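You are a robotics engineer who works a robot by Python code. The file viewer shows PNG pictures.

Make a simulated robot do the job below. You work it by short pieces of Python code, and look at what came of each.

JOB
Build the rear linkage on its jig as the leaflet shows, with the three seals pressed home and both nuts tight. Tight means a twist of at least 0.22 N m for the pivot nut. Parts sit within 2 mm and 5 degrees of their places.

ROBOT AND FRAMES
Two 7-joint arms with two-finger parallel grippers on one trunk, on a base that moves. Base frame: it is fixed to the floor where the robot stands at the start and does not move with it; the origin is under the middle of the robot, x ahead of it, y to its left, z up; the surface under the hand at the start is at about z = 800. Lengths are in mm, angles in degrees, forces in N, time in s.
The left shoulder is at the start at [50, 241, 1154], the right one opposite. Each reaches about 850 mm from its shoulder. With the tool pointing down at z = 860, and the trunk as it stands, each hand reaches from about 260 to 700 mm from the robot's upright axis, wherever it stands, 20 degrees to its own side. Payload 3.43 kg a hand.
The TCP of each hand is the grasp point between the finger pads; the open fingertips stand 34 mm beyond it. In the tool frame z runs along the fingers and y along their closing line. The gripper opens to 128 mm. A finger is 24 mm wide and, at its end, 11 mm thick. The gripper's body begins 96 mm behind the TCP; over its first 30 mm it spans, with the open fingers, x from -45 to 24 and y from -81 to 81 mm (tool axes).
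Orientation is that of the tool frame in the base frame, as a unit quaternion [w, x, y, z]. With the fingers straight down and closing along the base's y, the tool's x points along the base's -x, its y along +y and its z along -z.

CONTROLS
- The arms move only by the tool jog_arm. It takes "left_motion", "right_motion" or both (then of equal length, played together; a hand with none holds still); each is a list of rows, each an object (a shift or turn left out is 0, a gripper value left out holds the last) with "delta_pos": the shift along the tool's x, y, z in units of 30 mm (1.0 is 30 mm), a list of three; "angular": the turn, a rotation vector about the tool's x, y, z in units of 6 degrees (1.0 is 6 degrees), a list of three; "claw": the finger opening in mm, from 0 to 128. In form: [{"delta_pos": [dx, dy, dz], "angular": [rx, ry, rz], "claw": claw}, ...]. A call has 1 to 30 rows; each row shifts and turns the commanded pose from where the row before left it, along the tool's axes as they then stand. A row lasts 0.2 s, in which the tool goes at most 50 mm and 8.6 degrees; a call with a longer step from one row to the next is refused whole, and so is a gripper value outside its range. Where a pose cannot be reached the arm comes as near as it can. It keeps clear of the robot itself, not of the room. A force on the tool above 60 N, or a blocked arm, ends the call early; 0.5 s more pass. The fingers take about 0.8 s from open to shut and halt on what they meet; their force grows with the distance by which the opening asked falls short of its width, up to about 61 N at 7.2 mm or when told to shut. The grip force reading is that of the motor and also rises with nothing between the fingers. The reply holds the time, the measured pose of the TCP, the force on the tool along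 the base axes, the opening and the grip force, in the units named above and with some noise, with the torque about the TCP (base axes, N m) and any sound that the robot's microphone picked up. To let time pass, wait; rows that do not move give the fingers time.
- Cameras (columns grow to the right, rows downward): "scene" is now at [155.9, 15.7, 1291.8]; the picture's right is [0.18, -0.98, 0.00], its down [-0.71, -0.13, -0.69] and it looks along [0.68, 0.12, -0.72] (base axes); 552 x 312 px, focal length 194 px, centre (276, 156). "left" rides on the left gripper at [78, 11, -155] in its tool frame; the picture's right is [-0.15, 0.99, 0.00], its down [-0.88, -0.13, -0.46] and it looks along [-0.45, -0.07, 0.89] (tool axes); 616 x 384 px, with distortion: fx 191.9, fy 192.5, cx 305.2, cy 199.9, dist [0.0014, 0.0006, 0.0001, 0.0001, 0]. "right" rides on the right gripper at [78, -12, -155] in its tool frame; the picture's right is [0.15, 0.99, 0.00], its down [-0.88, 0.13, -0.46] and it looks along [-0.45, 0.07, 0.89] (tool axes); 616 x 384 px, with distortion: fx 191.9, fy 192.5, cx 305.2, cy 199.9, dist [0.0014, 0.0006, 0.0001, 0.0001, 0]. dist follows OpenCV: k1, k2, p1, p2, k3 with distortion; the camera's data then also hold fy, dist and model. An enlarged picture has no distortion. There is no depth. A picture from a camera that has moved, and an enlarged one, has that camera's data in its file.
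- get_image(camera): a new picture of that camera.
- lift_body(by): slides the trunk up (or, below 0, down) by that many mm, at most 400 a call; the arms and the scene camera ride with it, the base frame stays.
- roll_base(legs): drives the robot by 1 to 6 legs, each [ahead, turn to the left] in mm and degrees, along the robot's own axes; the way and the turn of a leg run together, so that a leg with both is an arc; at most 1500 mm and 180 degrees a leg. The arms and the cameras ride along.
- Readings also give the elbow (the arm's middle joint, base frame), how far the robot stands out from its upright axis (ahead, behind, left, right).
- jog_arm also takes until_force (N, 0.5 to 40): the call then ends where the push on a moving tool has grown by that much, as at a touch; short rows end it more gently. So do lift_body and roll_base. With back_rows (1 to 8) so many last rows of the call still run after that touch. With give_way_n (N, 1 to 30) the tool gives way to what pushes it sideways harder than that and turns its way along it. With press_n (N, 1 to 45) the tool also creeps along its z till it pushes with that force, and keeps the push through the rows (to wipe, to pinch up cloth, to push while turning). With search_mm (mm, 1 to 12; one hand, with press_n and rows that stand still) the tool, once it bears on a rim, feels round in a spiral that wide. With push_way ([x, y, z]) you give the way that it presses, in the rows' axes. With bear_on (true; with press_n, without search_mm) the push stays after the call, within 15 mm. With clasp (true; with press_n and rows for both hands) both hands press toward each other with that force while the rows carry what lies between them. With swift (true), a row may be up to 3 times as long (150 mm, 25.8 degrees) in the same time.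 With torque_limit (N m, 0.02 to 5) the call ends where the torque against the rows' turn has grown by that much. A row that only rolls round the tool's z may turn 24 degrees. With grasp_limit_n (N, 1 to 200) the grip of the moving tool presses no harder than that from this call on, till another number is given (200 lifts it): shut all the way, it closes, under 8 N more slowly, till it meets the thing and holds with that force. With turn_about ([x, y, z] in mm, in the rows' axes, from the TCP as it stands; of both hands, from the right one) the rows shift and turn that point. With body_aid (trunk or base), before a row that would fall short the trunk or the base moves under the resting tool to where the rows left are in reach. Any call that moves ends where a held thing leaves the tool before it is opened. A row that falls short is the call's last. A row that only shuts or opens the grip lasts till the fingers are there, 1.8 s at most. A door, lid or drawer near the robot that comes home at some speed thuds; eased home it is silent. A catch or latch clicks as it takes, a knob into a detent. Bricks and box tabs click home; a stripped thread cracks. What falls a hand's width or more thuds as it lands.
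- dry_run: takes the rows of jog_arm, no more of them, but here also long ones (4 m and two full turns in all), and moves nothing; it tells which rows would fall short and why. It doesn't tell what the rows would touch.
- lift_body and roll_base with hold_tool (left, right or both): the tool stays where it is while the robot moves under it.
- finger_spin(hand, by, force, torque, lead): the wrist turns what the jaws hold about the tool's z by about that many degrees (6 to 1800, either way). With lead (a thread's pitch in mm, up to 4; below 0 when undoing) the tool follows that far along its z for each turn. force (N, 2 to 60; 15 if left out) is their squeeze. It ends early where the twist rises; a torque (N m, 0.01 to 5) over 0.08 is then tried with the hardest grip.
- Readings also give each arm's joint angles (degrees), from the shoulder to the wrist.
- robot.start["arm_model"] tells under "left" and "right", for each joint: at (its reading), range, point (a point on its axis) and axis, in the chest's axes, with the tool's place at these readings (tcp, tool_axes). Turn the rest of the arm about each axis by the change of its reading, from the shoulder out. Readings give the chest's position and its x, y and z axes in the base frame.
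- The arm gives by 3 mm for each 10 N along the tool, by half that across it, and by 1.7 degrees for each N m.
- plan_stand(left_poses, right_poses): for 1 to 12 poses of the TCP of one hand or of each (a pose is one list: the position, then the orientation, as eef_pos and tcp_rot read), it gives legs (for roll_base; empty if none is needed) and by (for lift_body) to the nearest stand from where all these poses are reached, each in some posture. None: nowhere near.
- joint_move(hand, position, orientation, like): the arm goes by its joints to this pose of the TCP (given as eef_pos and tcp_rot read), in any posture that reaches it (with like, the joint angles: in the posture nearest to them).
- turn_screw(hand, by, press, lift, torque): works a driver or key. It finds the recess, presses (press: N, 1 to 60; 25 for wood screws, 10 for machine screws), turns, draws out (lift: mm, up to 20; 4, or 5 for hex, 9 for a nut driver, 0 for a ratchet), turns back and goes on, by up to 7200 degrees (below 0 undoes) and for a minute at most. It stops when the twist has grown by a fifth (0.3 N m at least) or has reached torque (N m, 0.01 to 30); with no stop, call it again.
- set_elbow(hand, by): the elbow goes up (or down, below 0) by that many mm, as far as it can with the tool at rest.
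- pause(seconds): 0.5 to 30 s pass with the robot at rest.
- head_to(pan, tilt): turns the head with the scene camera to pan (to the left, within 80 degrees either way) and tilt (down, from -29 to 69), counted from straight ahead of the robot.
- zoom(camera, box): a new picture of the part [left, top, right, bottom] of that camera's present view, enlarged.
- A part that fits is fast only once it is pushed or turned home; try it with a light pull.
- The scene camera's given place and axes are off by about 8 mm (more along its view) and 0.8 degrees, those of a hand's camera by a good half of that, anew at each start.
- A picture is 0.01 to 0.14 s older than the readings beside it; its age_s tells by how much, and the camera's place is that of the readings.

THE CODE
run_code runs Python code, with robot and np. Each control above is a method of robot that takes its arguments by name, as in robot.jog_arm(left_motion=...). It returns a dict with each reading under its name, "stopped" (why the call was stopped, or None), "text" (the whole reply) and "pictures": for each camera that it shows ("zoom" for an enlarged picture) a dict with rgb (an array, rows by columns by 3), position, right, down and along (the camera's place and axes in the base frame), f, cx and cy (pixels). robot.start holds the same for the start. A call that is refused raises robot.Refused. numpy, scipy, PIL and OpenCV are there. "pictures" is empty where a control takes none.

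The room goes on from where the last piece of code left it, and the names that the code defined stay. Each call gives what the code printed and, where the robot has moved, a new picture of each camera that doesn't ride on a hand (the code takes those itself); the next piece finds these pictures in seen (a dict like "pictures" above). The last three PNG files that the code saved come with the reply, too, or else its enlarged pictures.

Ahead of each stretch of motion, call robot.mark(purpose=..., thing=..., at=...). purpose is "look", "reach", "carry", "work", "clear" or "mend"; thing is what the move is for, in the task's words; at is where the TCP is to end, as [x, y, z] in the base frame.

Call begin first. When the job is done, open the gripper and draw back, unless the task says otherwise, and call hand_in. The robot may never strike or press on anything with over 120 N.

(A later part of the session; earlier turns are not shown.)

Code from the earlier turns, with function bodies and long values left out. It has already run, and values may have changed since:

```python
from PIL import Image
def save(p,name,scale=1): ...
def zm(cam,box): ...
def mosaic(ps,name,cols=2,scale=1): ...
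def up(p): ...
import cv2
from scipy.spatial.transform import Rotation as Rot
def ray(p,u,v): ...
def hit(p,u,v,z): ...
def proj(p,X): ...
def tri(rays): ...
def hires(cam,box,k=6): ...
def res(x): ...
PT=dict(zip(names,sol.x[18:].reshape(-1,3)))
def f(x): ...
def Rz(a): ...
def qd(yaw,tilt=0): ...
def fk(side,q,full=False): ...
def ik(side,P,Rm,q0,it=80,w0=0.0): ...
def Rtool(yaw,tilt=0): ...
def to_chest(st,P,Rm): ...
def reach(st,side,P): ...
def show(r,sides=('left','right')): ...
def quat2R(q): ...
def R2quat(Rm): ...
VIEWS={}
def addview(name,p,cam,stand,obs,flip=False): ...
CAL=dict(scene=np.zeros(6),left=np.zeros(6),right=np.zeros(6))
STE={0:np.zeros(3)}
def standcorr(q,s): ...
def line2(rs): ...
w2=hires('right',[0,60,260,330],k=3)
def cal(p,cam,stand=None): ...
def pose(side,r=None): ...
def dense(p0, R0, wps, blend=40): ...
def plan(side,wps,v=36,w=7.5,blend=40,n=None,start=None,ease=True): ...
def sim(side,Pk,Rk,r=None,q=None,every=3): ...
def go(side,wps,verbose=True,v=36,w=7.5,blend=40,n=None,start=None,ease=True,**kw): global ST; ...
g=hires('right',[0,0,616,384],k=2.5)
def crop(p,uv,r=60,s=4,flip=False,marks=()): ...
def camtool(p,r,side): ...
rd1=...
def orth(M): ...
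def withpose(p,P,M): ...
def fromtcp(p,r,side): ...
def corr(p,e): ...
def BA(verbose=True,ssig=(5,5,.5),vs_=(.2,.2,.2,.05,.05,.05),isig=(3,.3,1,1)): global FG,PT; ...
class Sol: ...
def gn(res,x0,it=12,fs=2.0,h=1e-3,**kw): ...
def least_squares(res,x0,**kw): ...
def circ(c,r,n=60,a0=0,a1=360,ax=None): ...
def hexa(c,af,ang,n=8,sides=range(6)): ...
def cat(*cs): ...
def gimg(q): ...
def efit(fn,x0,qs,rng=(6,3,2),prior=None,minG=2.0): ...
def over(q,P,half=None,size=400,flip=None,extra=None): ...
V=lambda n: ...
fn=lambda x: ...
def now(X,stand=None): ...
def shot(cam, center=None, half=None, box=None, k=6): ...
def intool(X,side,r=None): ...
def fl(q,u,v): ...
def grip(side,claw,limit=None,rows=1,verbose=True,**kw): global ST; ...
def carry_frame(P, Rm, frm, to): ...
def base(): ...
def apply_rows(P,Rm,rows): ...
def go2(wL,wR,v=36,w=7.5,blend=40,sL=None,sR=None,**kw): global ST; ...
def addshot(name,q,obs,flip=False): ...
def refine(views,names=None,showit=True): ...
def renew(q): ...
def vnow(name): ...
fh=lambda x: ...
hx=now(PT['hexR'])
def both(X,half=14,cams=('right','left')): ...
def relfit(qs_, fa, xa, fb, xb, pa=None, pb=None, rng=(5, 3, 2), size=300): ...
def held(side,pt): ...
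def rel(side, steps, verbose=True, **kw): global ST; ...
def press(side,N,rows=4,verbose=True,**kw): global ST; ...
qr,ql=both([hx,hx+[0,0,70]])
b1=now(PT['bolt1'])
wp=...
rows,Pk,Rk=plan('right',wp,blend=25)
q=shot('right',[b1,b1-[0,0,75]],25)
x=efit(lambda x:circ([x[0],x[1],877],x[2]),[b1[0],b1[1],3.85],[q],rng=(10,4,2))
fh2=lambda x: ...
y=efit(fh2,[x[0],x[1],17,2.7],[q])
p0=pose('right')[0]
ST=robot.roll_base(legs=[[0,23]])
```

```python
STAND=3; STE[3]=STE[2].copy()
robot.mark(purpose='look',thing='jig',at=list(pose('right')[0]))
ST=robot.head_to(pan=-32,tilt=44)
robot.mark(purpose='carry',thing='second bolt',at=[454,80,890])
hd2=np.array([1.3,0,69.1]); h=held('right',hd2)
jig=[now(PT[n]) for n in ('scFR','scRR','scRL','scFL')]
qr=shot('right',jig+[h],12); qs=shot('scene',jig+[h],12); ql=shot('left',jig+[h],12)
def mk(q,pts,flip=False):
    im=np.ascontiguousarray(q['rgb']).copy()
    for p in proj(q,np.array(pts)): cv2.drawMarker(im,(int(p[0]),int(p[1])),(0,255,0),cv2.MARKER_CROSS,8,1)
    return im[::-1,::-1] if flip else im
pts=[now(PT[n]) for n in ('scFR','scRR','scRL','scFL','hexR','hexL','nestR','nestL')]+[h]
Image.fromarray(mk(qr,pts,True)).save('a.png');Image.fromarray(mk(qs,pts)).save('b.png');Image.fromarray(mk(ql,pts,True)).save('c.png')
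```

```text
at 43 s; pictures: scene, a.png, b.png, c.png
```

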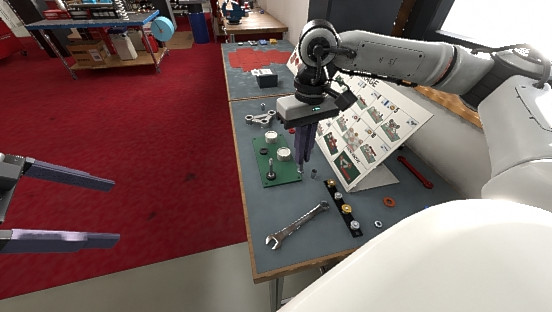

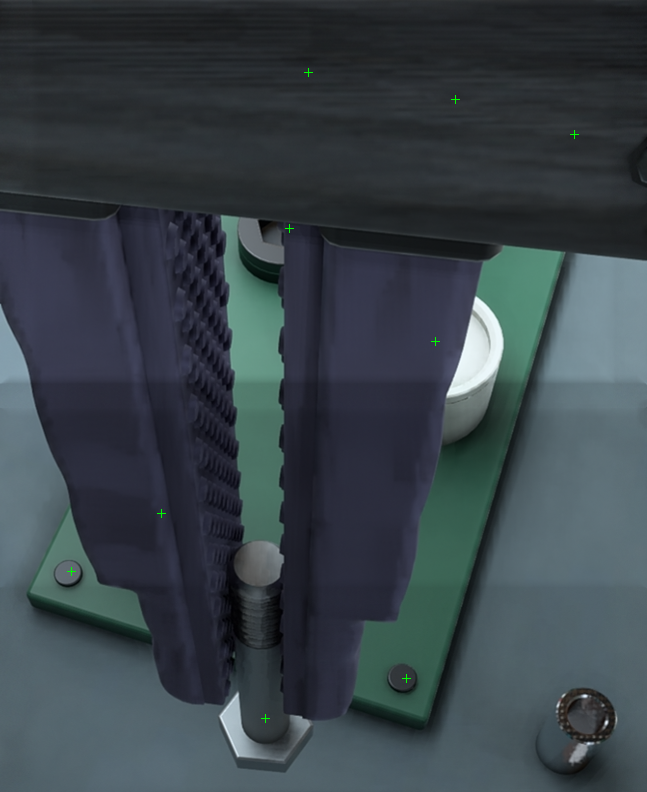

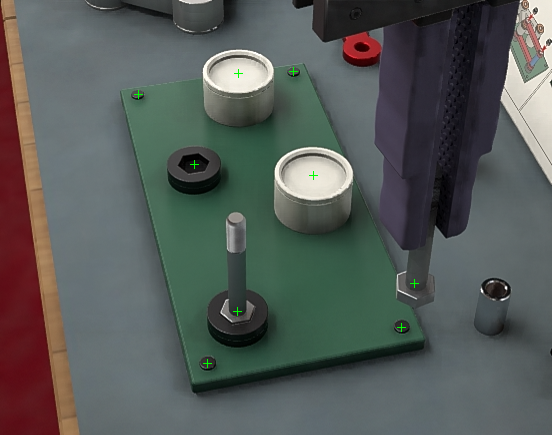

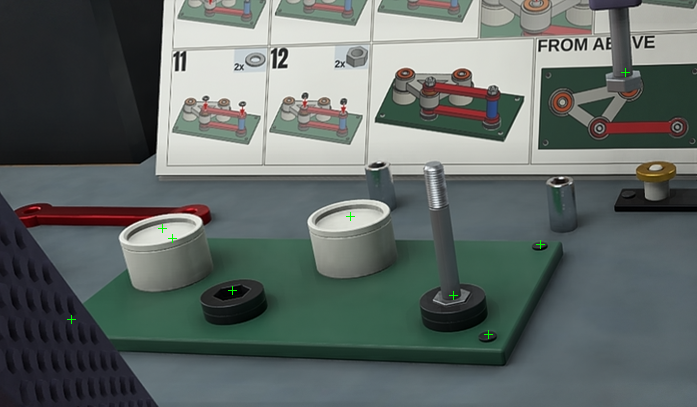

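```python
def fitc(q,X,r,rng=(6,3,2),n=60,pr=(3,3,.5),a0=0,a1=360):
    x=efit(lambda x:circ([x[0],x[1],X[2]],x[2],n,a0,a1),[X[0],X[1],r],[q],rng=rng,prior=pr); return np.array([x[0],x[1],X[2]]),x[2]
dd=[hit(qr,*fl(qr,*uv),now(PT[n])[2])-now(PT[n]) for n,uv in (('scFR',(68,573)),('scRR',(402,678)))]; print(dd)
y=efit(lambda x:hexa([x[0],x[1],h[2]],x[2],x[3]),[h[0],h[1],17,15],[qr],prior=[2,2,.3,10]); print(y,efit.info)
hd2=intool([y[0],y[1],h[2]],'right'); print(hd2)
def yaw_of(side): Rm=pose(side)[1]; return np.degrees(np.arctan2(-Rm[1,0],-Rm[0,0]))
yw=yaw_of('right')-(y[3]-2.55); print(yw)
hx=now(PT['hexL'])+np.mean(dd,0)
Rt=Rtool(yw); Pt=hx+[0,0,6.4+4.5]-Rt@hd2; print(Pt)
wp=[([Pt[0]+15,Pt[1]-40,975],Rt),([Pt[0],Pt[1],935],None),(Pt,None,None,16)]
print(robot.dry_run(right_motion=plan('right',wp)[0])['text'])
go('right',wp,blend=20)
qr,ql,qs=both([hx,hx+[0,0,30]],cams=('right','left','scene'))
h=held('right',hd2)
off=relfit([qr,ql,qs],lambda c,r:circ(c,r,80),[*hx,16.7],lambda c,af,an:hexa(c,af,an),[*h,17,2.5],pa=[2,2,.3],pb=[2,2,.3,5],size=500)
```

```text
[array([-0.72, -0.88,  0.  ]), array([-1.09, -0.55,  0.  ])]
[ 528.61 -124.43   16.23   15.49] n 39 med 0.08
[ 1.58 -0.   69.1 ]
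90.54415859940147
[453.05  81.33 900.51]
every row is in reach
t 45.8 stopped: None base [401.5, -603.2, 111.0] chest z 1155.5
  right [452.7  82.8 900. ] yaw 90.3 z-axis [0.0, -0.0, -1.0] F [0.0, 0.5, 0.4] T [-0.02, -0.01, -0.01] w 8.5 g 33.4 elb [628.4, -156.8, 1145.4] q [88.0, 28.5, -89.8, 47.1, -90.8, 88.2, -140.6]
  >> ["right joints allow a turn about the tool's z of: [310.0, -30.0]", 'stops so far: 1']
   err [-0.35  1.47 -0.51] [ 0.    0.   -0.22]
right target [452.98  80.86  16.66] n 49 med 0.33 | part [452.95  81.25  16.85   2.36] n 36 med 0.03 | part-target [-0.03  0.39]
left target [450.21  78.75  16.65] n 79 med 0.41 | part [450.88  79.22  16.91   3.76] n 44 med 0.40 | part-target [0.68 0.47]
scene target [453.73  80.95  16.91] n 78 med 0.25 | part [453.63  80.98  17.01   3.19] n 41 med 0.12 | part-target [-0.1   0.03]
offset [-0.01  0.11 10.59] [0.20211318598424774, 0.14519609970183403, 0.22568692063116796]
at 46 s; pictures: scene, a.png
```

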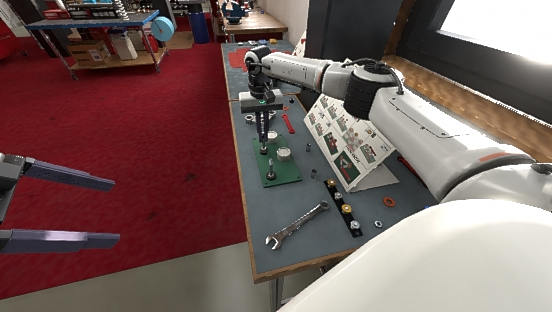

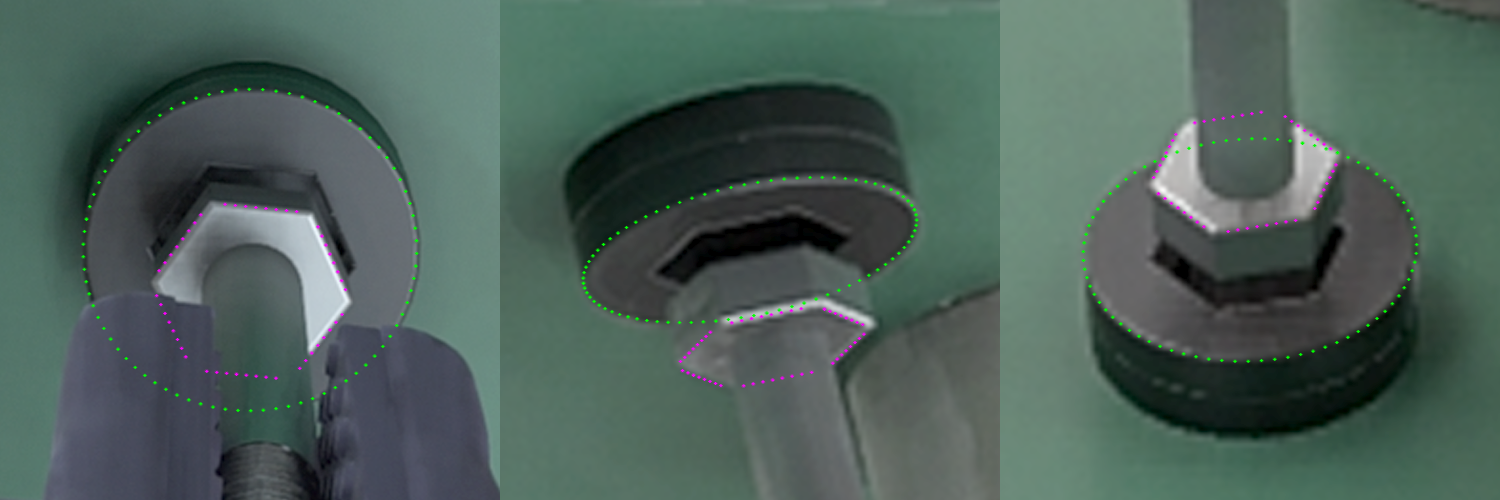

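```python
robot.mark(purpose='work',thing='second bolt',at=[452.7,82.7,890.5])
rel('right',[(0,-0.1,-2)]+[(0,0,-2)]*8,until_force=8)
qr,ql=both([hx,hx+[0,0,30]]); mosaic([up(qr),up(ql)],'a.png',2,1.4)
```

```text
t 48.0 stopped: stopped in row 8 (right hand): the force on the tool changed by as much as was asked; the commanded pose now lies on the row's line, as far along as the tool got base [401.5, -603.2, 111.0] chest z 1155.4
  right [453.4  83.1 892.2] yaw 90.5 z-axis [0.0, -0.0, -1.0] F [-0.5, -0.2, -0.1] T [0.0, 0.03, 0.01] w 8.5 g 33.8 elb [630.7, -160.8, 1140.1] q [87.1, 28.6, -89.8, 47.3, -91.0, 87.4, -140.5]
  >> ["right joints allow a turn about the tool's z of: [310.0, -30.0]", 'stops so far: 1', "stopped in row 8 (right hand): the force on the tool changed by as much as was asked; the commanded pose now lies on the row's line, as far along as the tool got"]
   moved [ 0.7  0.3 -7.8]
at 48 s; pictures: scene, a.png
```

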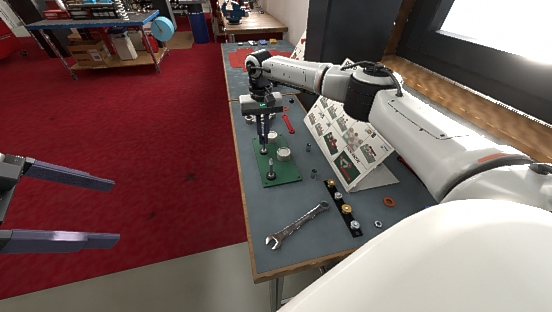

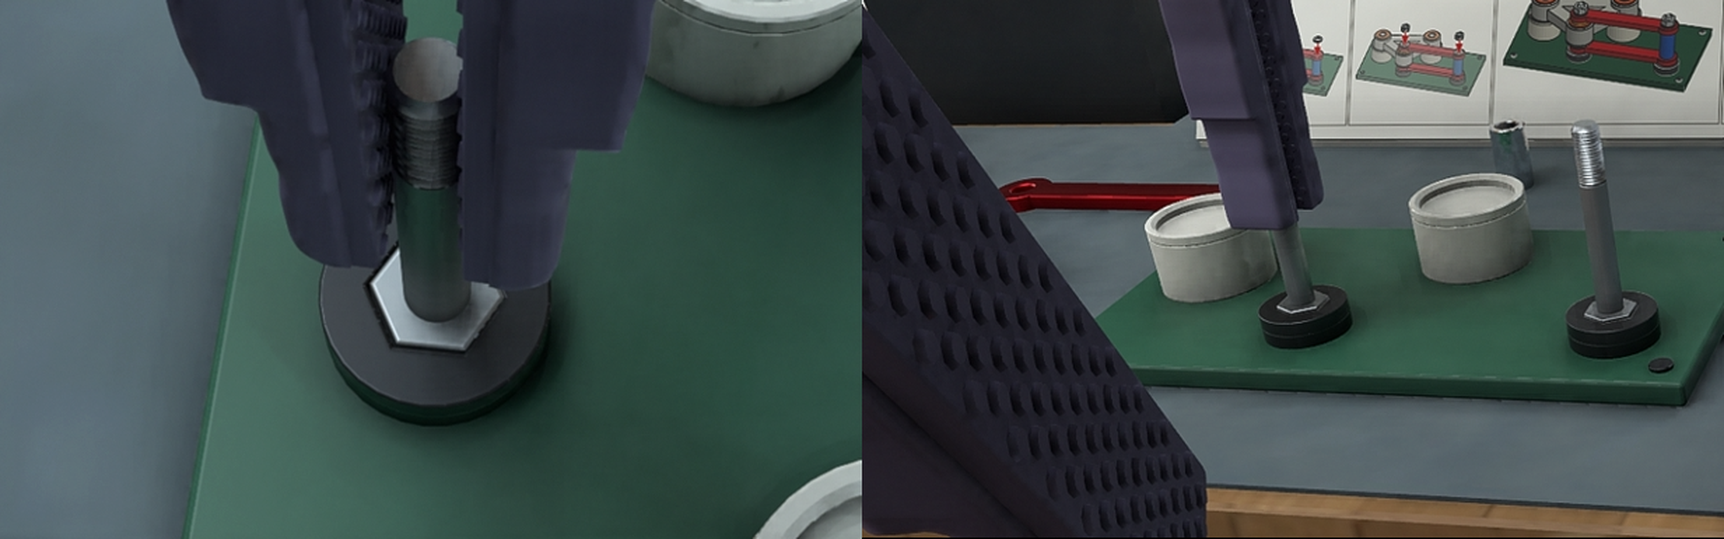

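```python
robot.mark(purpose='clear',thing='second bolt',at=[453,83,945])
grip('right',34)
qg=standcorr(corr(fromtcp(g,VIEWS['R2']['rd'],'right'),CAL['right']),STE[1]); qw=standcorr(corr(fromtcp(w2,rd1,'right'),CAL['right']),STE[1])
ey=PT['scFL']+PT['scRL']-PT['scFR']-PT['scRR']; ey[2]=0; ey/=np.linalg.norm(ey); ex=np.cross(ey,[0,0,1]); print(np.degrees(np.arctan2(ex[1],ex[0])))
mosaic([crop(qg,(1000,680),100,3,True),crop(qw,(140,720),100,3,True),crop(qg,(880,480),100,3,True)],'a.png',3)
qs=shot('scene',box=[350,40,460,200]); save(qs,'b.png')
```

```text
t 48.8 stopped: None base [401.5, -603.2, 111.0] chest z 1155.5
  right [455.1  82.4 891.1] yaw 90.3 z-axis [0.0, -0.0, -1.0] F [0.3, 0.5, 0.1] T [0.0, -0.04, -0.01] w 33.9 g 0.0 elb [633.3, -161.0, 1141.4] q [87.0, 28.7, -89.8, 47.0, -91.0, 87.3, -140.8]
  >> ["right joints allow a turn about the tool's z of: [310.0, -30.0]", 'stops so far: 1']
2.735110709913459
at 49 s; pictures: scene, a.png, b.png
```

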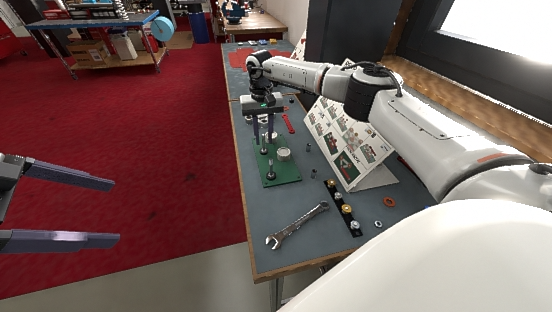

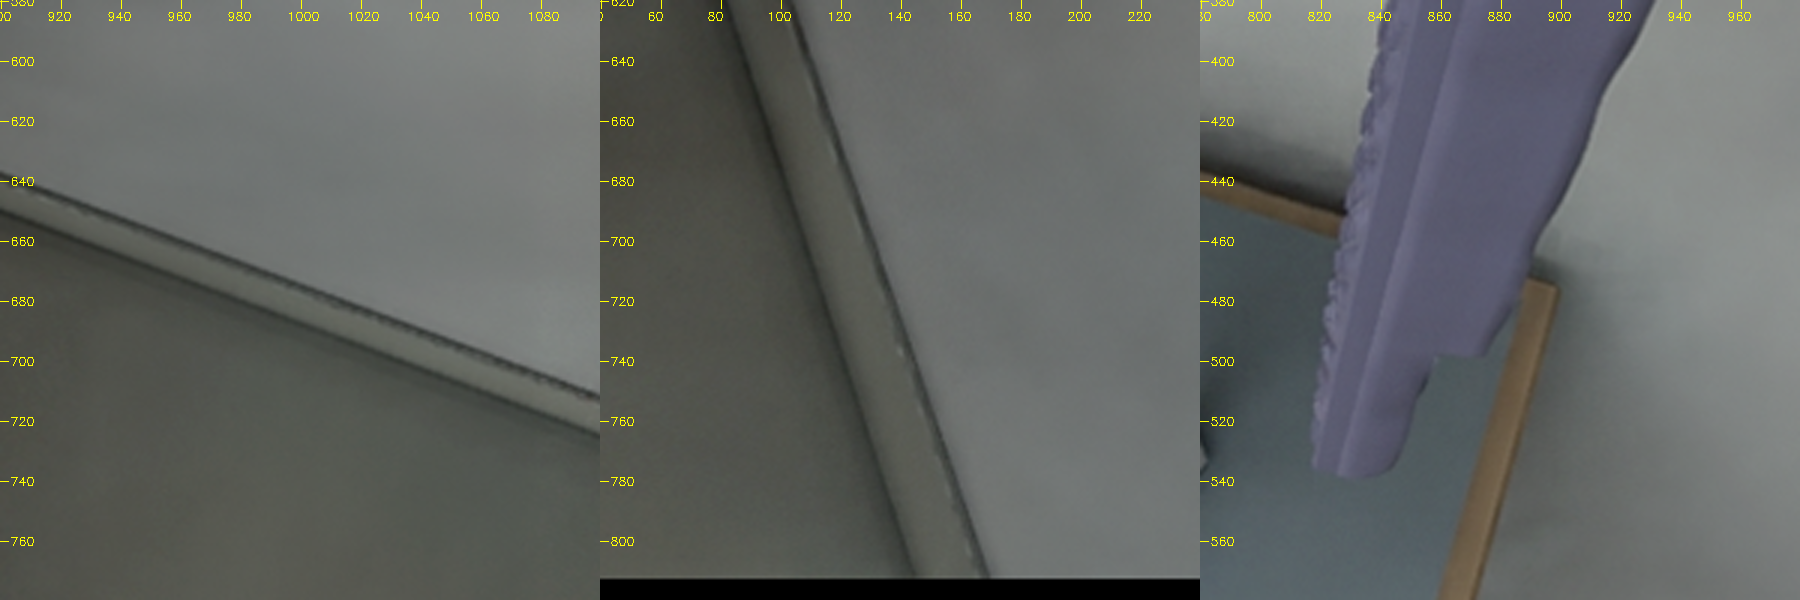

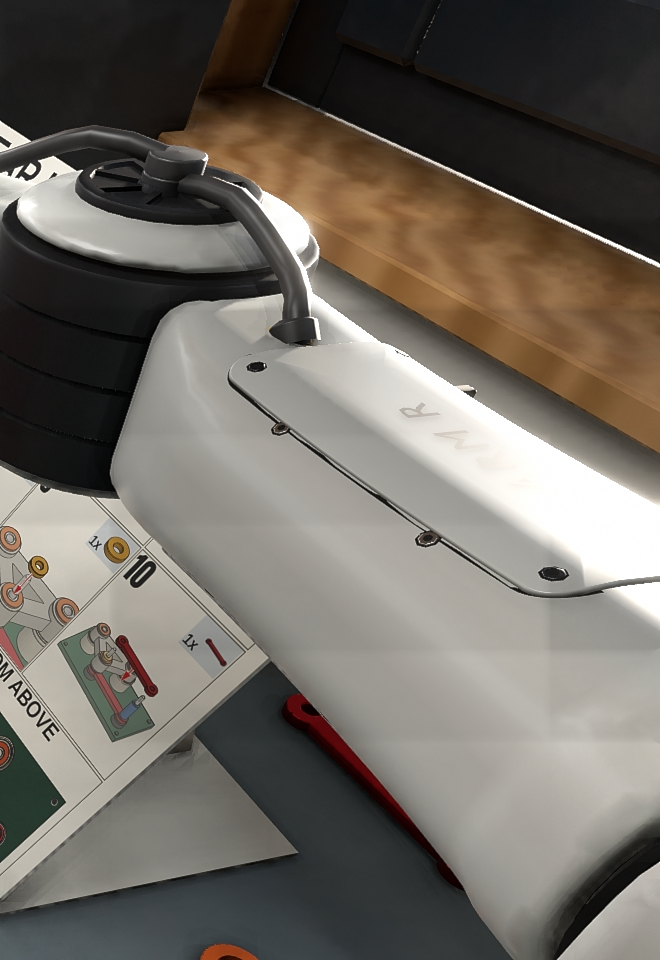

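```python
X,e=line2([ray(qg,*fl(qg,1000,674)),ray(qw,*fl(qw,139,720))]); print('wall',X,X@ex)
X,e=line2([ray(qg,*fl(qg,1000,688)),ray(qw,*fl(qw,115,720))]); print('skirt foot',X,X@ex)
q0=VIEWS['S0']['q']
for nm,a_,bs in [('low',(1300,72),[(1200,356),(1535,441)]),('top',(1300,33),[(1220,327),(1535,402)])]:
    for b_ in bs:
        X,e=line2([ray(q0,*a_),ray(qg,*fl(qg,*b_))]); print(nm,X,X@ex)
print('bench rear',hit(qg,*fl(qg,899,475),801)@ex)
for n in ('l2a','l2b','leafTR','leafTL','bear2'): print(n,now(PT[n]),PT[n]@ex,PT[n]@ey)
la,lb=now(PT['l2a']),now(PT['l2b']); lm=(la+lb)/2; an=np.degrees(np.arctan2(*(la-lb)[1::-1])); print(lm,an,np.linalg.norm(la-lb))
# link outline from the earlier sharp view
q=vnow('R2'); print(fitc(q,la,14,pr=(2,2,2)),fitc(q,la,5.3,pr=(1,1,1)))
for uv in [(1100,462),(1090,492)]: X=hit(q,*fl(q,*uv),807); print((X-la)@ex)
```

```text
wall [1043.78   49.86   97.42] 1044.9750954887077
skirt foot [1032.02   49.3    17.59] 1033.1929763631497
low [1019.29   48.69  997.38] 1020.4499082005306
low [1019.26   48.69  997.39] 1020.4216010930564
top [1000.88   47.81 1027.96] 1002.0195423441705
top [1002.22   47.88 1027.53] 1003.3608154053004
bench rear 1027.0917043753673
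l2a [951.07 -43.67 805.96] 946.6964696370426 -88.42944657242676
l2b [ 959.06 -168.43  806.36] 948.842280824873 -213.42571848930356
leafTR [ 832.59 -142.66 1064.98] 823.7203845390377 -181.77297621521555
leafTL [ 817.66  277.18 1064.54] 828.4306505080087 238.31076900952374
bear2 [986.44  16.66 818.4 ] 984.8438930313727 -29.81498798053356
[ 955.07 -106.05  806.16] 93.66314690212424 125.01531710877362
(array([951.11, -43.62, 805.96]), np.float64(14.0562406982228)) (array([951.05, -43.51, 805.96]), np.float64(5.311947878325607))
-0.6644746252274842
-11.718534084402403
at 49 s; pictures: none, as the robot has not moved
```

```python
P,Rm=pose('right')
box=np.array([[x,y,z] for x in(-50,90) for y in (-95,95) for z in (-270,40)])@Rm.T+P
qs=shot('scene',box,3,k=6); ql=shot('left',box,3,k=5)
def drawgrid(q,xs,flip=False):
    im=np.ascontiguousarray((255*(q['rgb']/255.)**0.7).astype('uint8'))
    for x in xs:
        for z in range(-240,-80,20):
            for y in range(-100,101,20):
                p=proj(q,P+Rm@np.array([x,y,z])); cv2.circle(im,(int(p[0]),int(p[1])),2,(255,0,0) if (z==-160 or y==-80) else (0,255,0),-1)
    return im[::-1,::-1] if flip else im
Image.fromarray(drawgrid(qs,[24])).resize((qs['rgb'].shape[1]*3//2,qs['rgb'].shape[0]*3//2)).save('a.png')
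Image.fromarray(up(ql)).save('b.png')
```

```text
at 49 s; pictures: a.png, b.png
```

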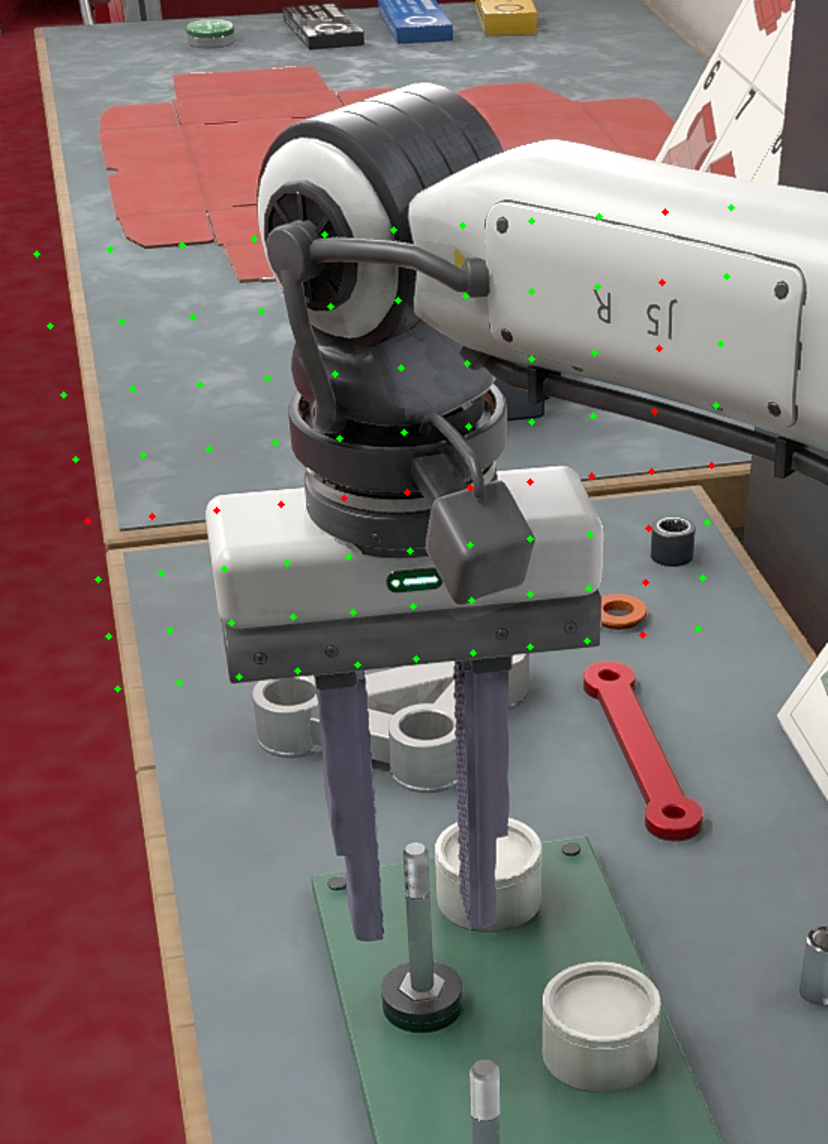

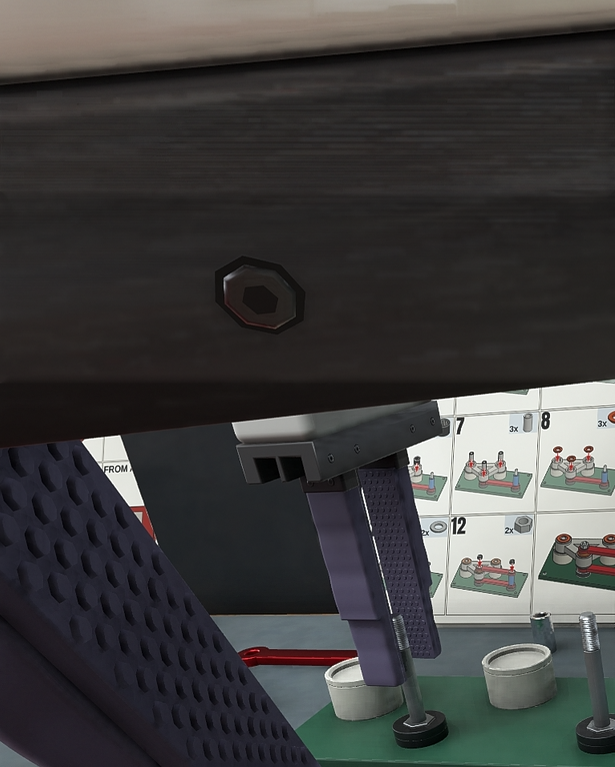

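```python
def uvz(X): X=np.asarray(X,float); return np.stack([X@ex,X@ey,X[...,2]],-1)
def W(u,v,z): return u*ex+v*ey+np.array([0,0,z])
def sdbox(Q,lo,hi):
    d=np.maximum(np.array(lo)-Q,Q-np.array(hi)); return np.linalg.norm(np.maximum(d,0),axis=-1)+np.minimum(d.max(-1),0)
_lb=np.array([674,803.]); _lt=np.array([826,1065.]); _ld=(_lt-_lb)/np.linalg.norm(_lt-_lb); _ln=np.array([_ld[1],-_ld[0]])
def room(X):
    Q=uvz(X); uz=Q[...,[0,2]]-_lb
    Lq=np.stack([uz@_ld,Q[...,1],uz@_ln],-1)
    d=dict(leaf=sdbox(Lq,[0,-183,0],[304,240,9]),wall=sdbox(Q,[1045,-2000,0],[1400,2000,1020]),sill=sdbox(Q,[1002,-2000,996],[1200,270,1030]),
      window=sdbox(Q,[1140,-2000,1000],[1400,2000,2500]),col=np.minimum(sdbox(Q,[745,283,0],[1200,700,2500]),sdbox(Q,[1040,255,1000],[1200,700,2500])),bench=sdbox(Q,[350,-348,770],[1027,500,800]))
    rib=np.maximum(np.maximum(Q[...,0]-(860-(Q[...,2]-803)*0.22),-(uz@_ln)),Q[...,2]-1030)
    d['rib']=np.maximum(rib,np.minimum(np.abs(Q[...,1]+97),np.abs(Q[...,1]-155))-4)
    return d
def boxpts(lo,hi,n=4): return np.stack(np.meshgrid(*[np.linspace(a,b,n) for a,b in zip(lo,hi)]),-1).reshape(-1,3)
def handpts(wd):
    h=max(64,wd/2+17)
    return dict(fing=np.vstack([boxpts([-12,s*wd/2,-96],[12,s*(wd/2+13),30],4) for s in(-1,1)]),body=np.vstack([boxpts([-45,-h,-126],[24,h,-96],5),boxpts([-30,-64,-153],[30,64,-126],5)]),
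      cam=boxpts([40,-35,-195],[108,35,-140],4),wrist=np.vstack([circ([0,0,z],44,12)[0] for z in (-160,-190,-220,-250,-280)]))
def ikn(side,P,Rm,q):
    for k in range(4):
        q=np.array(q); q[2]+=0.3*(-90-q[2]); q,e=ik(side,P,Rm,q)
    return q,e
def check(side,Pk,Rk,wd=40,r=None,q=None,every=4,stand=None,quiet=False):
    r=r or ST; q=np.array(r[side+'_joint angles'] if q is None else q); C=np.array(r['chest position']); A=np.array(r['chest axes']).T
    if stand is not None: C=np.array([stand[0],stand[1],stand[3] if len(stand)>3 else 1155.]); A=Rz(stand[2]).as_matrix()
    worst={}; HP=handpts(wd)
    for k,(p,Rm) in enumerate(zip(Pk,Rk)):
        q,e=ikn(side,A.T@(p-C),A.T@Rm,q); J=fk(side,q,True)[2]@A.T+C
        parts={n:(X@Rm.T+p,0) for n,X in HP.items()}; t=np.linspace(0,1,12)[:,None]
        parts['fore']=(J[3]+(J[5]-J[3])*t,48); parts['upper']=(J[1]+(J[3]-J[1])*t,66)
        for n,(X,rad) in parts.items():
            for o,d in room(X).items():
                m=d.min()-rad
                if m<worst.get((n,o),(30,))[0]: worst[(n,o)]=(round(float(m),1),k)
        if not quiet and (k%every==0 or k==len(Pk)-1 or e>1): print('  ',k,np.round(p),'q',np.round(q),'err %.1f'%e,'elbow',np.round(J[3]))
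    print('  near:',worst); return q
lm_pre=W(928,lm@ey,880)
wp=[([455,82,955],None,None,25),([600,-160,975],Rtool(45),40),([780,-250,965],Rtool(-5)),([925,-235,930],Rtool(-62)),(lm_pre,Rtool(an-180))]
rows,Pk,Rk=plan('right',wp,v=40,w=8.2,blend=50); print(len(rows)); qq=check('right',Pk,Rk); print(robot.dry_run(right_motion=rows[:30])['text'])
check('right',[W(930,lm@ey,862),W(940,lm@ey,850),W(948,lm@ey,842),W(948,lm@ey,835)],[Rk[-1]]*4,q=qq)
```

```text
28
   0 [455.  82. 903.] q [  88.   29.  -90.   48.  -91.   89. -140.] err 0.0 elbow [ 634. -159. 1147.]
   4 [498.  10. 961.] q [  95.   47.  -90.   80.  -88.   94. -113.] err 0.0 elbow [ 728. -182. 1174.]
   8 [ 577. -122.  972.] q [ 98.  73. -90. 117. -84.  96. -76.] err 0.0 elbow [ 841. -261. 1172.]
   12 [ 682. -201.  970.] q [102. 100. -89. 133. -83. 101. -57.] err 0.0 elbow [ 911. -388. 1149.]
   16 [ 792. -245.  961.] q [104. 123. -89. 131. -87. 105. -51.] err 0.0 elbow [ 918. -507. 1119.]
   20 [ 872. -240.  943.] q [103. 127. -91. 118. -93. 102. -37.] err 0.0 elbow [ 913. -531. 1115.]
   24 [ 929. -181.  909.] q [100. 117. -97.  98. -94.  93. -15.] err 0.0 elbow [ 921. -481. 1131.]
   27 [ 934. -107.  880.] q [ 89. 103. -96.  82. -89.  83.  -3.] err 0.0 elbow [ 915. -405. 1155.]
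  near: {('cam', 'leaf'): (2.7, 23), ('body', 'sill'): (8.8, 25), ('body', 'leaf'): (25.5, 25)}
every row is in reach
   0 [ 936. -107.  862.] q [ 84. 102. -96.  81. -87.  78.  -4.] err 0.0 elbow [ 914. -401. 1158.]
   3 [ 954. -106.  835.] q [ 73. 100. -94.  76. -82.  71.  -8.] err 0.0 elbow [ 911. -389. 1164.]
  near: {('body', 'sill'): (-2.5, 1), ('wrist', 'sill'): (10.0, 2), ('fing', 'bench'): (5.0, 3), ('cam', 'sill'): (19.7, 3), ('fore', 'sill'): (19.8, 3)}
at 49 s; pictures: scene
```

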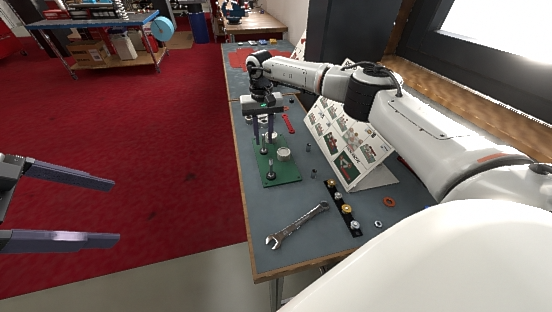

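```python
def lean(Rm,axis,deg): return Rot.from_rotvec(np.array(axis)*np.radians(deg)).as_matrix()@Rm
Rl=lean(Rtool(an-180),ey,-2); print(Rl[:,2])
lm_pre=W(932,lm@ey,872)
wp=[([455,82,955],None,None,25),([600,-165,975],Rtool(40),40),([780,-275,960],Rtool(-15)),([922,-272,920],Rtool(-76)),(lm_pre,Rl)]
rows,Pk,Rk=plan('right',wp,v=42,w=8.2,blend=45); print(len(rows)); qq=check('right',Pk,Rk,quiet=True); print(robot.dry_run(right_motion=rows[:30])['text'])
check('right',[W(935,lm@ey,860),W(941,lm@ey,850),W(946,lm@ey,842),W(947,lm@ey,835)],[Rk[-1]]*4,q=qq,quiet=True)
```

```text
[ 0.03  0.   -1.  ]
29
  near: {('cam', 'leaf'): (24.7, 23), ('body', 'sill'): (9.7, 28)}
every row is in reach
  near: {('fing', 'bench'): (3.9, 3), ('body', 'sill'): (-1.2, 2), ('wrist', 'sill'): (16.6, 3), ('cam', 'sill'): (26.2, 3), ('fore', 'sill'): (27.3, 3)}
at 49 s; pictures: scene
```

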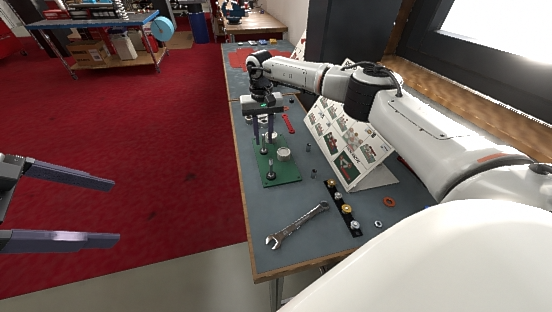

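```python
robot.mark(purpose='reach',thing='link',at=[955,-106,836])
go('right',wp,v=42,w=8.2,blend=45)
la,lb=now(PT['l2a']),now(PT['l2b'])
qr=shot('right',[la,lb],25); Image.fromarray(mk(qr,[la,lb],True)).save('a.png')
qs=shot('scene',[la,lb,lm+[60,0,230]],15); save(qs,'b.png')
g2=shot('right',box=[0,0,616,300],k=2); Image.fromarray(up(g2)).save('c.png')
```

```text
t 55.0 stopped: None base [401.5, -603.2, 111.0] chest z 1155.3
  right [ 937.5 -105.7  873.5] yaw -86.2 z-axis [0.035, -0.003, -0.999] F [-0.7, 0.1, 0.7] T [-0.03, 0.02, 0.01] w 39.9 g 0.0 elb [910.9, -403.4, 1149.8] q [90.8, 102.4, -98.9, 82.0, -91.0, 82.1, -2.6]
  >> ["right joints allow a turn about the tool's z of: [170.0, -170.0]", 'stops so far: 1']
   err [-0.67  1.16  1.5 ] [-0.28 -0.04  0.14]
at 55 s; pictures: scene, a.png, b.png, c.png
```

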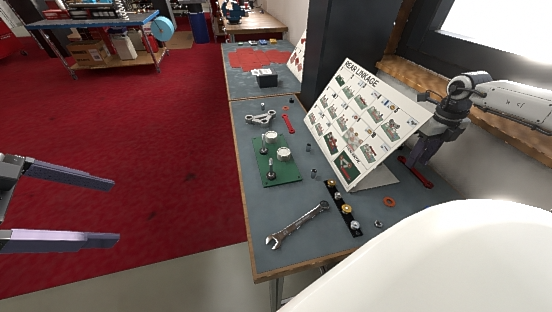

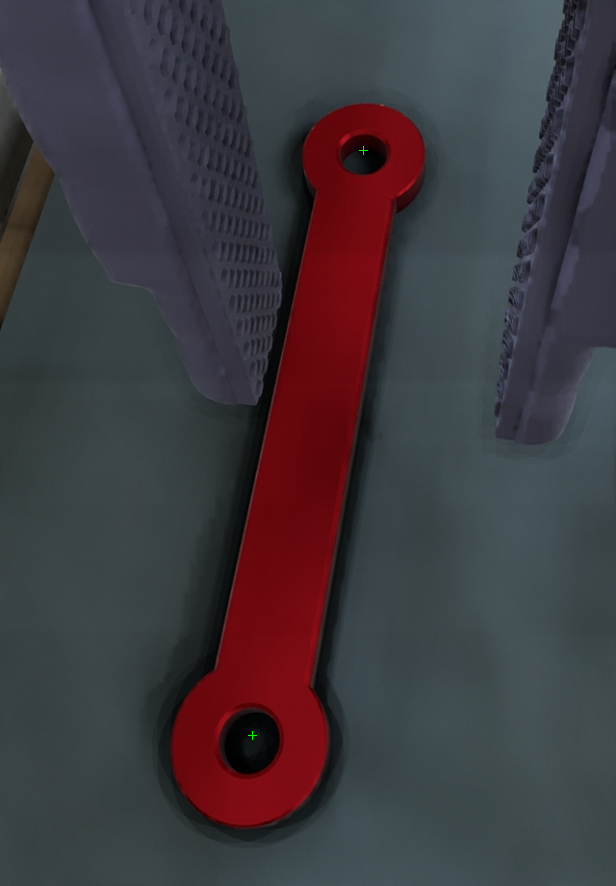

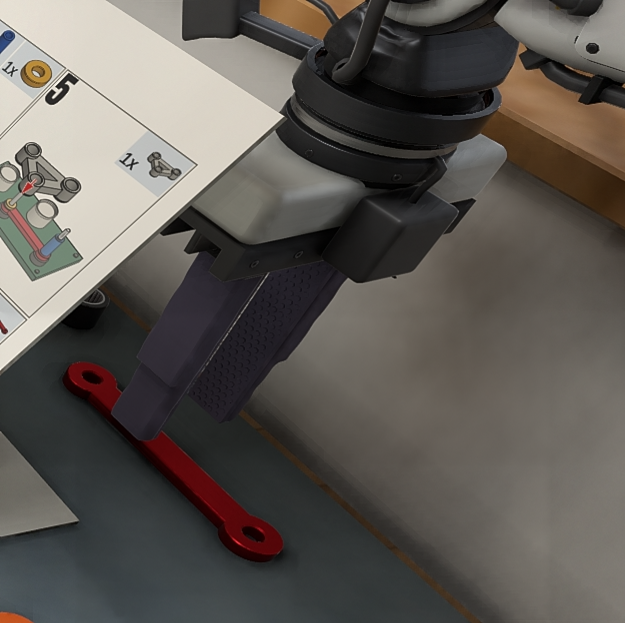

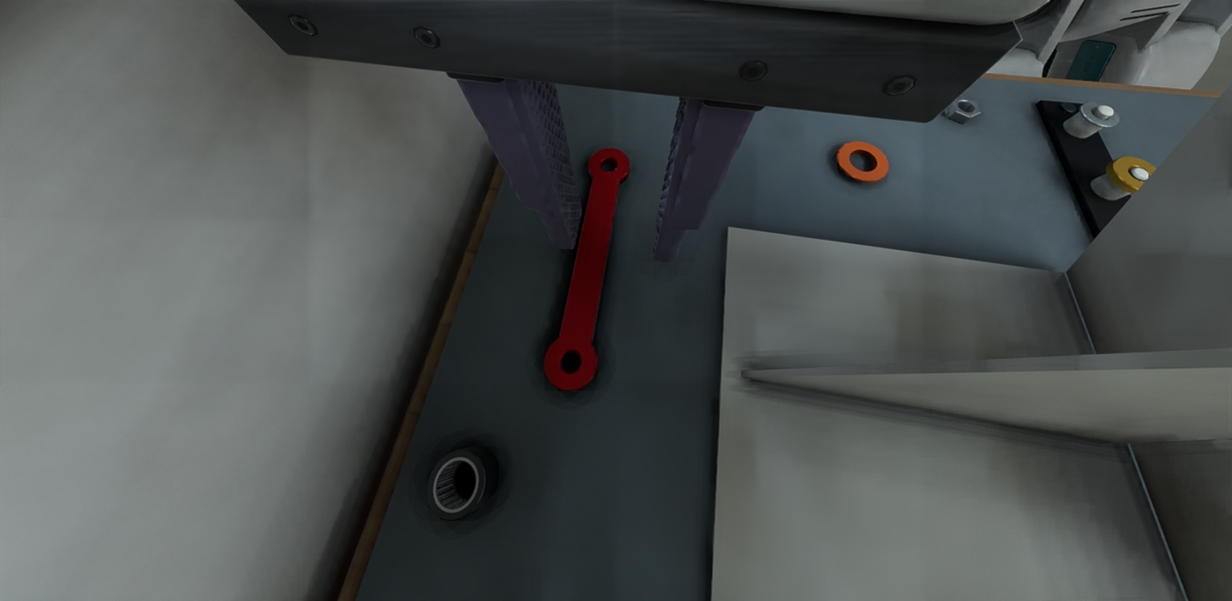

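```python
def linkshape(x,r_out=14,r_in=6.0):
    # x: cx,cy,z,yaw(of a from b),pitch,roll
    Rm=Rot.from_euler('ZYX',[x[3],x[4] if len(x)>4 else 0,x[5] if len(x)>5 else 0],degrees=True).as_matrix(); c=np.array(x[:3])
    a=c+62.5*Rm[:,0]; b=c-62.5*Rm[:,0]
    return cat(circ(a,r_out,40,-125,125,Rm),circ(b,r_out,40,55,305,Rm),circ(a,r_in,30,ax=Rm),circ(b,r_in,30,ax=Rm))
ca=hit(qr,*fl(qr,250,742),806); cb=hit(qr,*fl(qr,364,152),806); print(ca,cb,np.linalg.norm(ca-cb))
x=efit(lambda x:linkshape(x[:4],x[4],x[5]),[*(ca+cb)/2,an,13.8,5.8],[qr],rng=(4,2),prior=[2,2,3,2,1,1]); print(x,efit.info)
S_=linkshape(x[:4],x[4],x[5])[0]; mosaic([over(qr,S_[np.r_[0:40,80:110]]),over(qr,S_[np.r_[40:80,110:140]])],'a.png')
for uv in [(265,450),(347,450)]: X=hit(qr,*fl(qr,*uv),x[2]); print((X-x[:3])@ex)
LK=x
```

```text
[951.1  -42.53 806.  ] [ 958.8  -168.08  806.  ] 125.7820864920491
[ 955.2  -105.27  805.75   93.48   14.04    5.44] n 140 med 0.19
7.8966286991300905
-8.354483076113134
at 55 s; pictures: a.png
```

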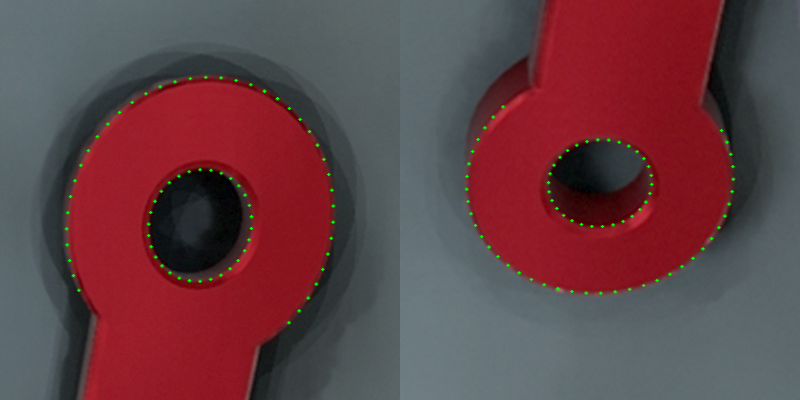

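```python
def steps_to(side,pts,step=5):
    p=pose(side)[0]; out=[]
    for t in pts:
        t=np.array(t,float); n=int(np.ceil(np.linalg.norm(t-p)/step)); out+=[tuple((t-p)/n)]*n; p=t
    return out
st=steps_to('right',[(941,-105.5,858),(948,-105.4,848),(954,-105.3,841),(954,-105.3,829)],4)
rel('right',st+[(0,0,0.6)],until_force=3,back_rows=1)
qr=shot('right',[la,lb],25); Image.fromarray(up(qr)).save('a.png')
```

```text
t 59.0 stopped: None base [401.5, -603.2, 111.0] chest z 1155.3
  right [ 955.  -106.3  835.9] yaw -86.3 z-axis [0.035, -0.0, -0.999] F [-0.3, -0.8, -0.1] T [-0.01, -0.03, 0.01] w 39.9 g 0.0 elb [911.7, -392.9, 1151.7] q [87.4, 100.6, -103.8, 77.1, -87.9, 74.2, -6.0]
  >> ["right joints allow a turn about the tool's z of: [170.0, -160.0]", 'a touch in row 14; it went on from row 15', 'stops so far: 1']
   moved [ 17.5  -0.6 -37.6]
at 59 s; pictures: scene, a.png
```

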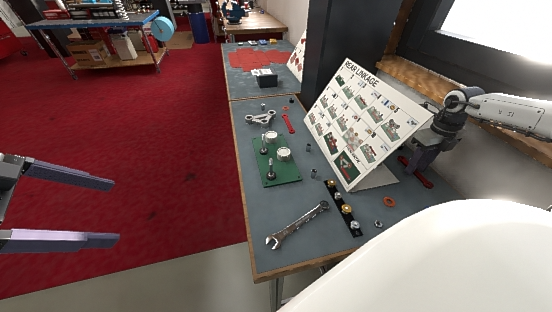

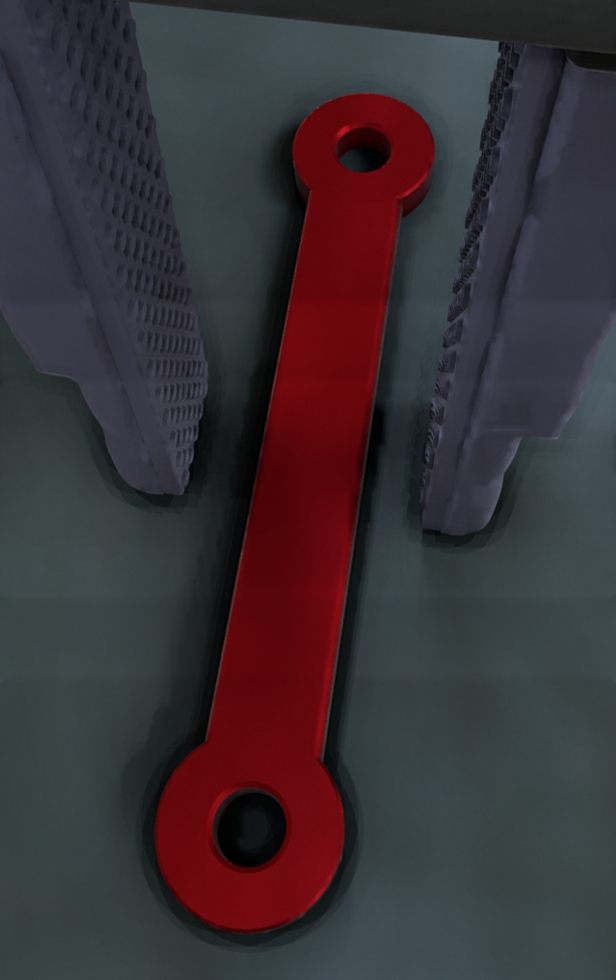

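```python
grip('right',0,30)
hR,hL=now(PT['hexR']),now(PT['hexL']); mid=(hR+hL)/2+[-0.5,0.3,0]; anJ=np.degrees(np.arctan2(*(hL-hR)[1::-1])); print(mid,anJ)
p0=pose('right')[0]
RJ=Rtool(anJ-180)
wp=[(p0+[-1,0,7],None,None,8),([936,-110,872],None,None,16),([924,-280,920],RJ),([780,-290,955],None),([600,-240,965],None),([mid[0],mid[1],950],None)]
rows,Pk,Rk=plan('right',wp,v=42,blend=40); print(len(rows)); qq=check('right',Pk,Rk,wd=18); print(robot.dry_run(right_motion=rows[:30])['text'])
qr=shot('right',[la,lb],25); Image.fromarray(up(qr)).save('a.png')
```

```text
t 60.5 stopped: None base [401.5, -603.2, 111.0] chest z 1155.3
  right [ 955.1 -106.4  835.9] yaw -86.3 z-axis [0.035, -0.0, -0.999] F [0.0, -0.1, -0.2] T [0.0, -0.02, 0.02] w 17.1 g 29.5 elb [911.7, -392.9, 1151.7] q [87.4, 100.6, -103.7, 77.1, -87.9, 74.2, -6.0]
  >> ["right joints allow a turn about the tool's z of: [170.0, -160.0]", 'stops so far: 1']
[456.2   18.32 820.77] 92.49507681797805
24
   0 [ 955. -106.  840.] q [ 81. 101. -99.  77. -87.  74.  -6.] err 0.0 elbow [ 910. -393. 1158.]
   4 [ 932. -169.  889.] q [ 79. 114. -90.  96. -88.  80.  -1.] err 0.0 elbow [ 919. -465. 1177.]
   8 [ 868. -284.  934.] q [ 81. 137. -84. 125. -85.  86.   7.] err 0.0 elbow [ 897. -582. 1191.]
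   12 [ 710. -271.  959.] q [ 93. 117. -81. 144. -82.  98.  46.] err 0.0 elbow [ 920. -482. 1152.]
   13 [ 672. -260.  961.] q [ 90. 107. -79. 144. -80.  97.  56.] err 2.1 elbow [ 917. -427. 1159.]
   16 [ 575. -195.  962.] q [ 98.  79. -89. 133. -83.  96.  73.] err 0.0 elbow [ 860. -287. 1167.]
   20 [496. -54. 954.] q [ 95.  54. -90.  97. -87.  93.  62.] err 0.0 elbow [ 759. -199. 1172.]
   23 [456.  18. 950.] q [ 94.  40. -90.  73. -88.  93.  52.] err 0.0 elbow [ 689. -171. 1171.]
  near: {('fing', 'bench'): (8.9, 0), ('body', 'sill'): (-0.4, 1), ('cam', 'sill'): (24.9, 0), ('wrist', 'sill'): (15.3, 0), ('fore', 'sill'): (28.9, 0), ('body', 'leaf'): (28.5, 4)}
right hand would fall short: row 14 (row 14: joint 4 at its end (1 is at the shoulder); short by 21.0 mm and 0.0 degrees; another posture of the arm reaches the last pose; with body_aid the robot looks for a place from which the rows are in reach)
at 61 s; pictures: scene, a.png
```

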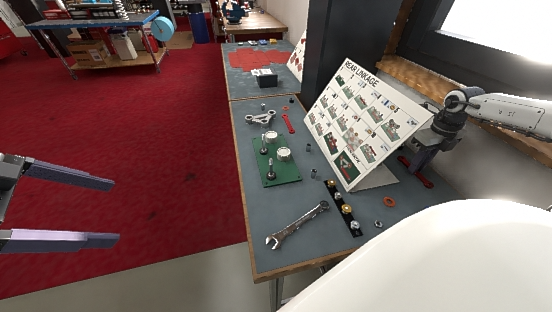

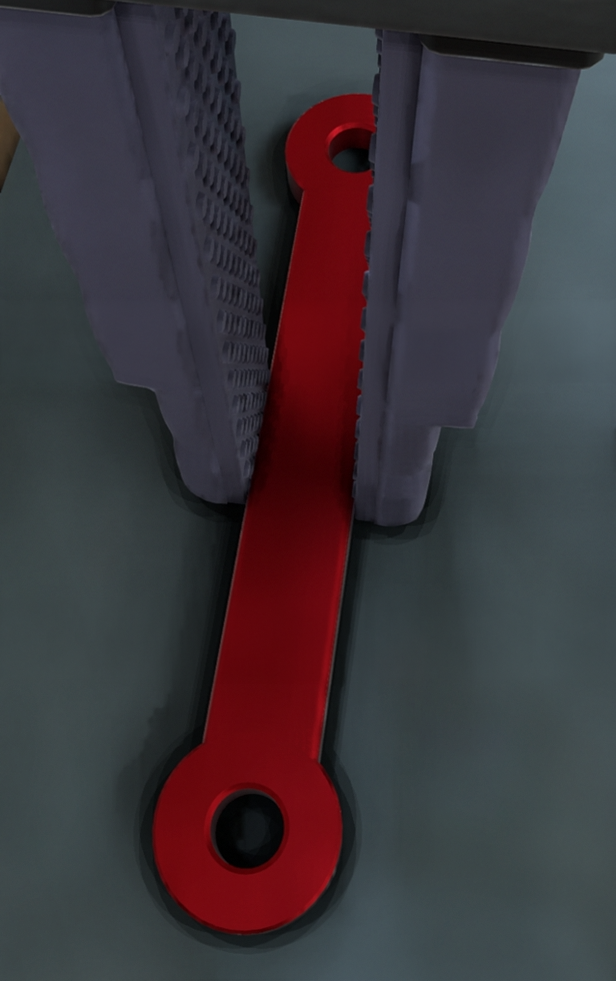

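```python
wp=[(p0+[-3,0,5],None,None,6),([937,-108,856],None,None,14),([931,-150,890],None,None,30),([920,-268,945],RJ),([790,-262,992],None),([680,-185,995],None),([mid[0],mid[1],948],None)]
rows,Pk,Rk=plan('right',wp,v=42,blend=40); print(len(rows)); qq=check('right',Pk,Rk,wd=18,quiet=True); d=robot.dry_run(right_motion=rows[:30])['text']; print(d)
lp=boxpts([-77,-14,27],[77,14,35],4); print('link clearance',min(min(v.min() for k,v in room(lp@R_.T+p).items() if k!='bench') for p,R_ in zip(Pk,Rk)))
if d=='every row is in reach':
    robot.mark(purpose='carry',thing='link',at=[mid[0],mid[1],858])
    go('right',wp,v=42,blend=40)
    tR,tL=hR+[0,0,70.6],hL+[0,0,70.6]
    pts=[tR,tL,held('right',[70,0,30]),held('right',[-70,0,30])]
    qr,ql,qs=[shot(c,pts,18) for c in ('right','left','scene')]
    Image.fromarray(mk(qr,[tR,tL],True)).save('a.png');Image.fromarray(mk(ql,[tR,tL],True)).save('b.png');Image.fromarray(mk(qs,[tR,tL])).save('c.png')
```

```text
23
  near: {('fing', 'bench'): (7.6, 0), ('body', 'sill'): (1.7, 1), ('cam', 'sill'): (25.9, 0), ('wrist', 'sill'): (16.2, 0), ('fore', 'sill'): (28.9, 0), ('body', 'leaf'): (25.8, 4)}
every row is in reach
link clearance 18.936953585902188
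t 65.6 stopped: None base [401.5, -603.2, 111.0] chest z 1156.0
  right [454.1  18.  945.6] yaw -87.6 z-axis [0.001, 0.001, -1.0] F [-0.9, -0.1, -0.4] T [-0.02, 0.01, 0.02] w 17.1 g 29.4 elb [683.4, -168.7, 1133.1] q [83.9, 38.5, -74.7, 73.4, -98.1, 99.6, 52.3]
  >> ["right joints allow a turn about the tool's z of: [120.0, -220.0]", 'stops so far: 1']
   err [-2.1  -0.32 -2.4 ] [ 0.08 -0.08 -0.06]
at 66 s; pictures: scene, a.png, b.png, c.png
```

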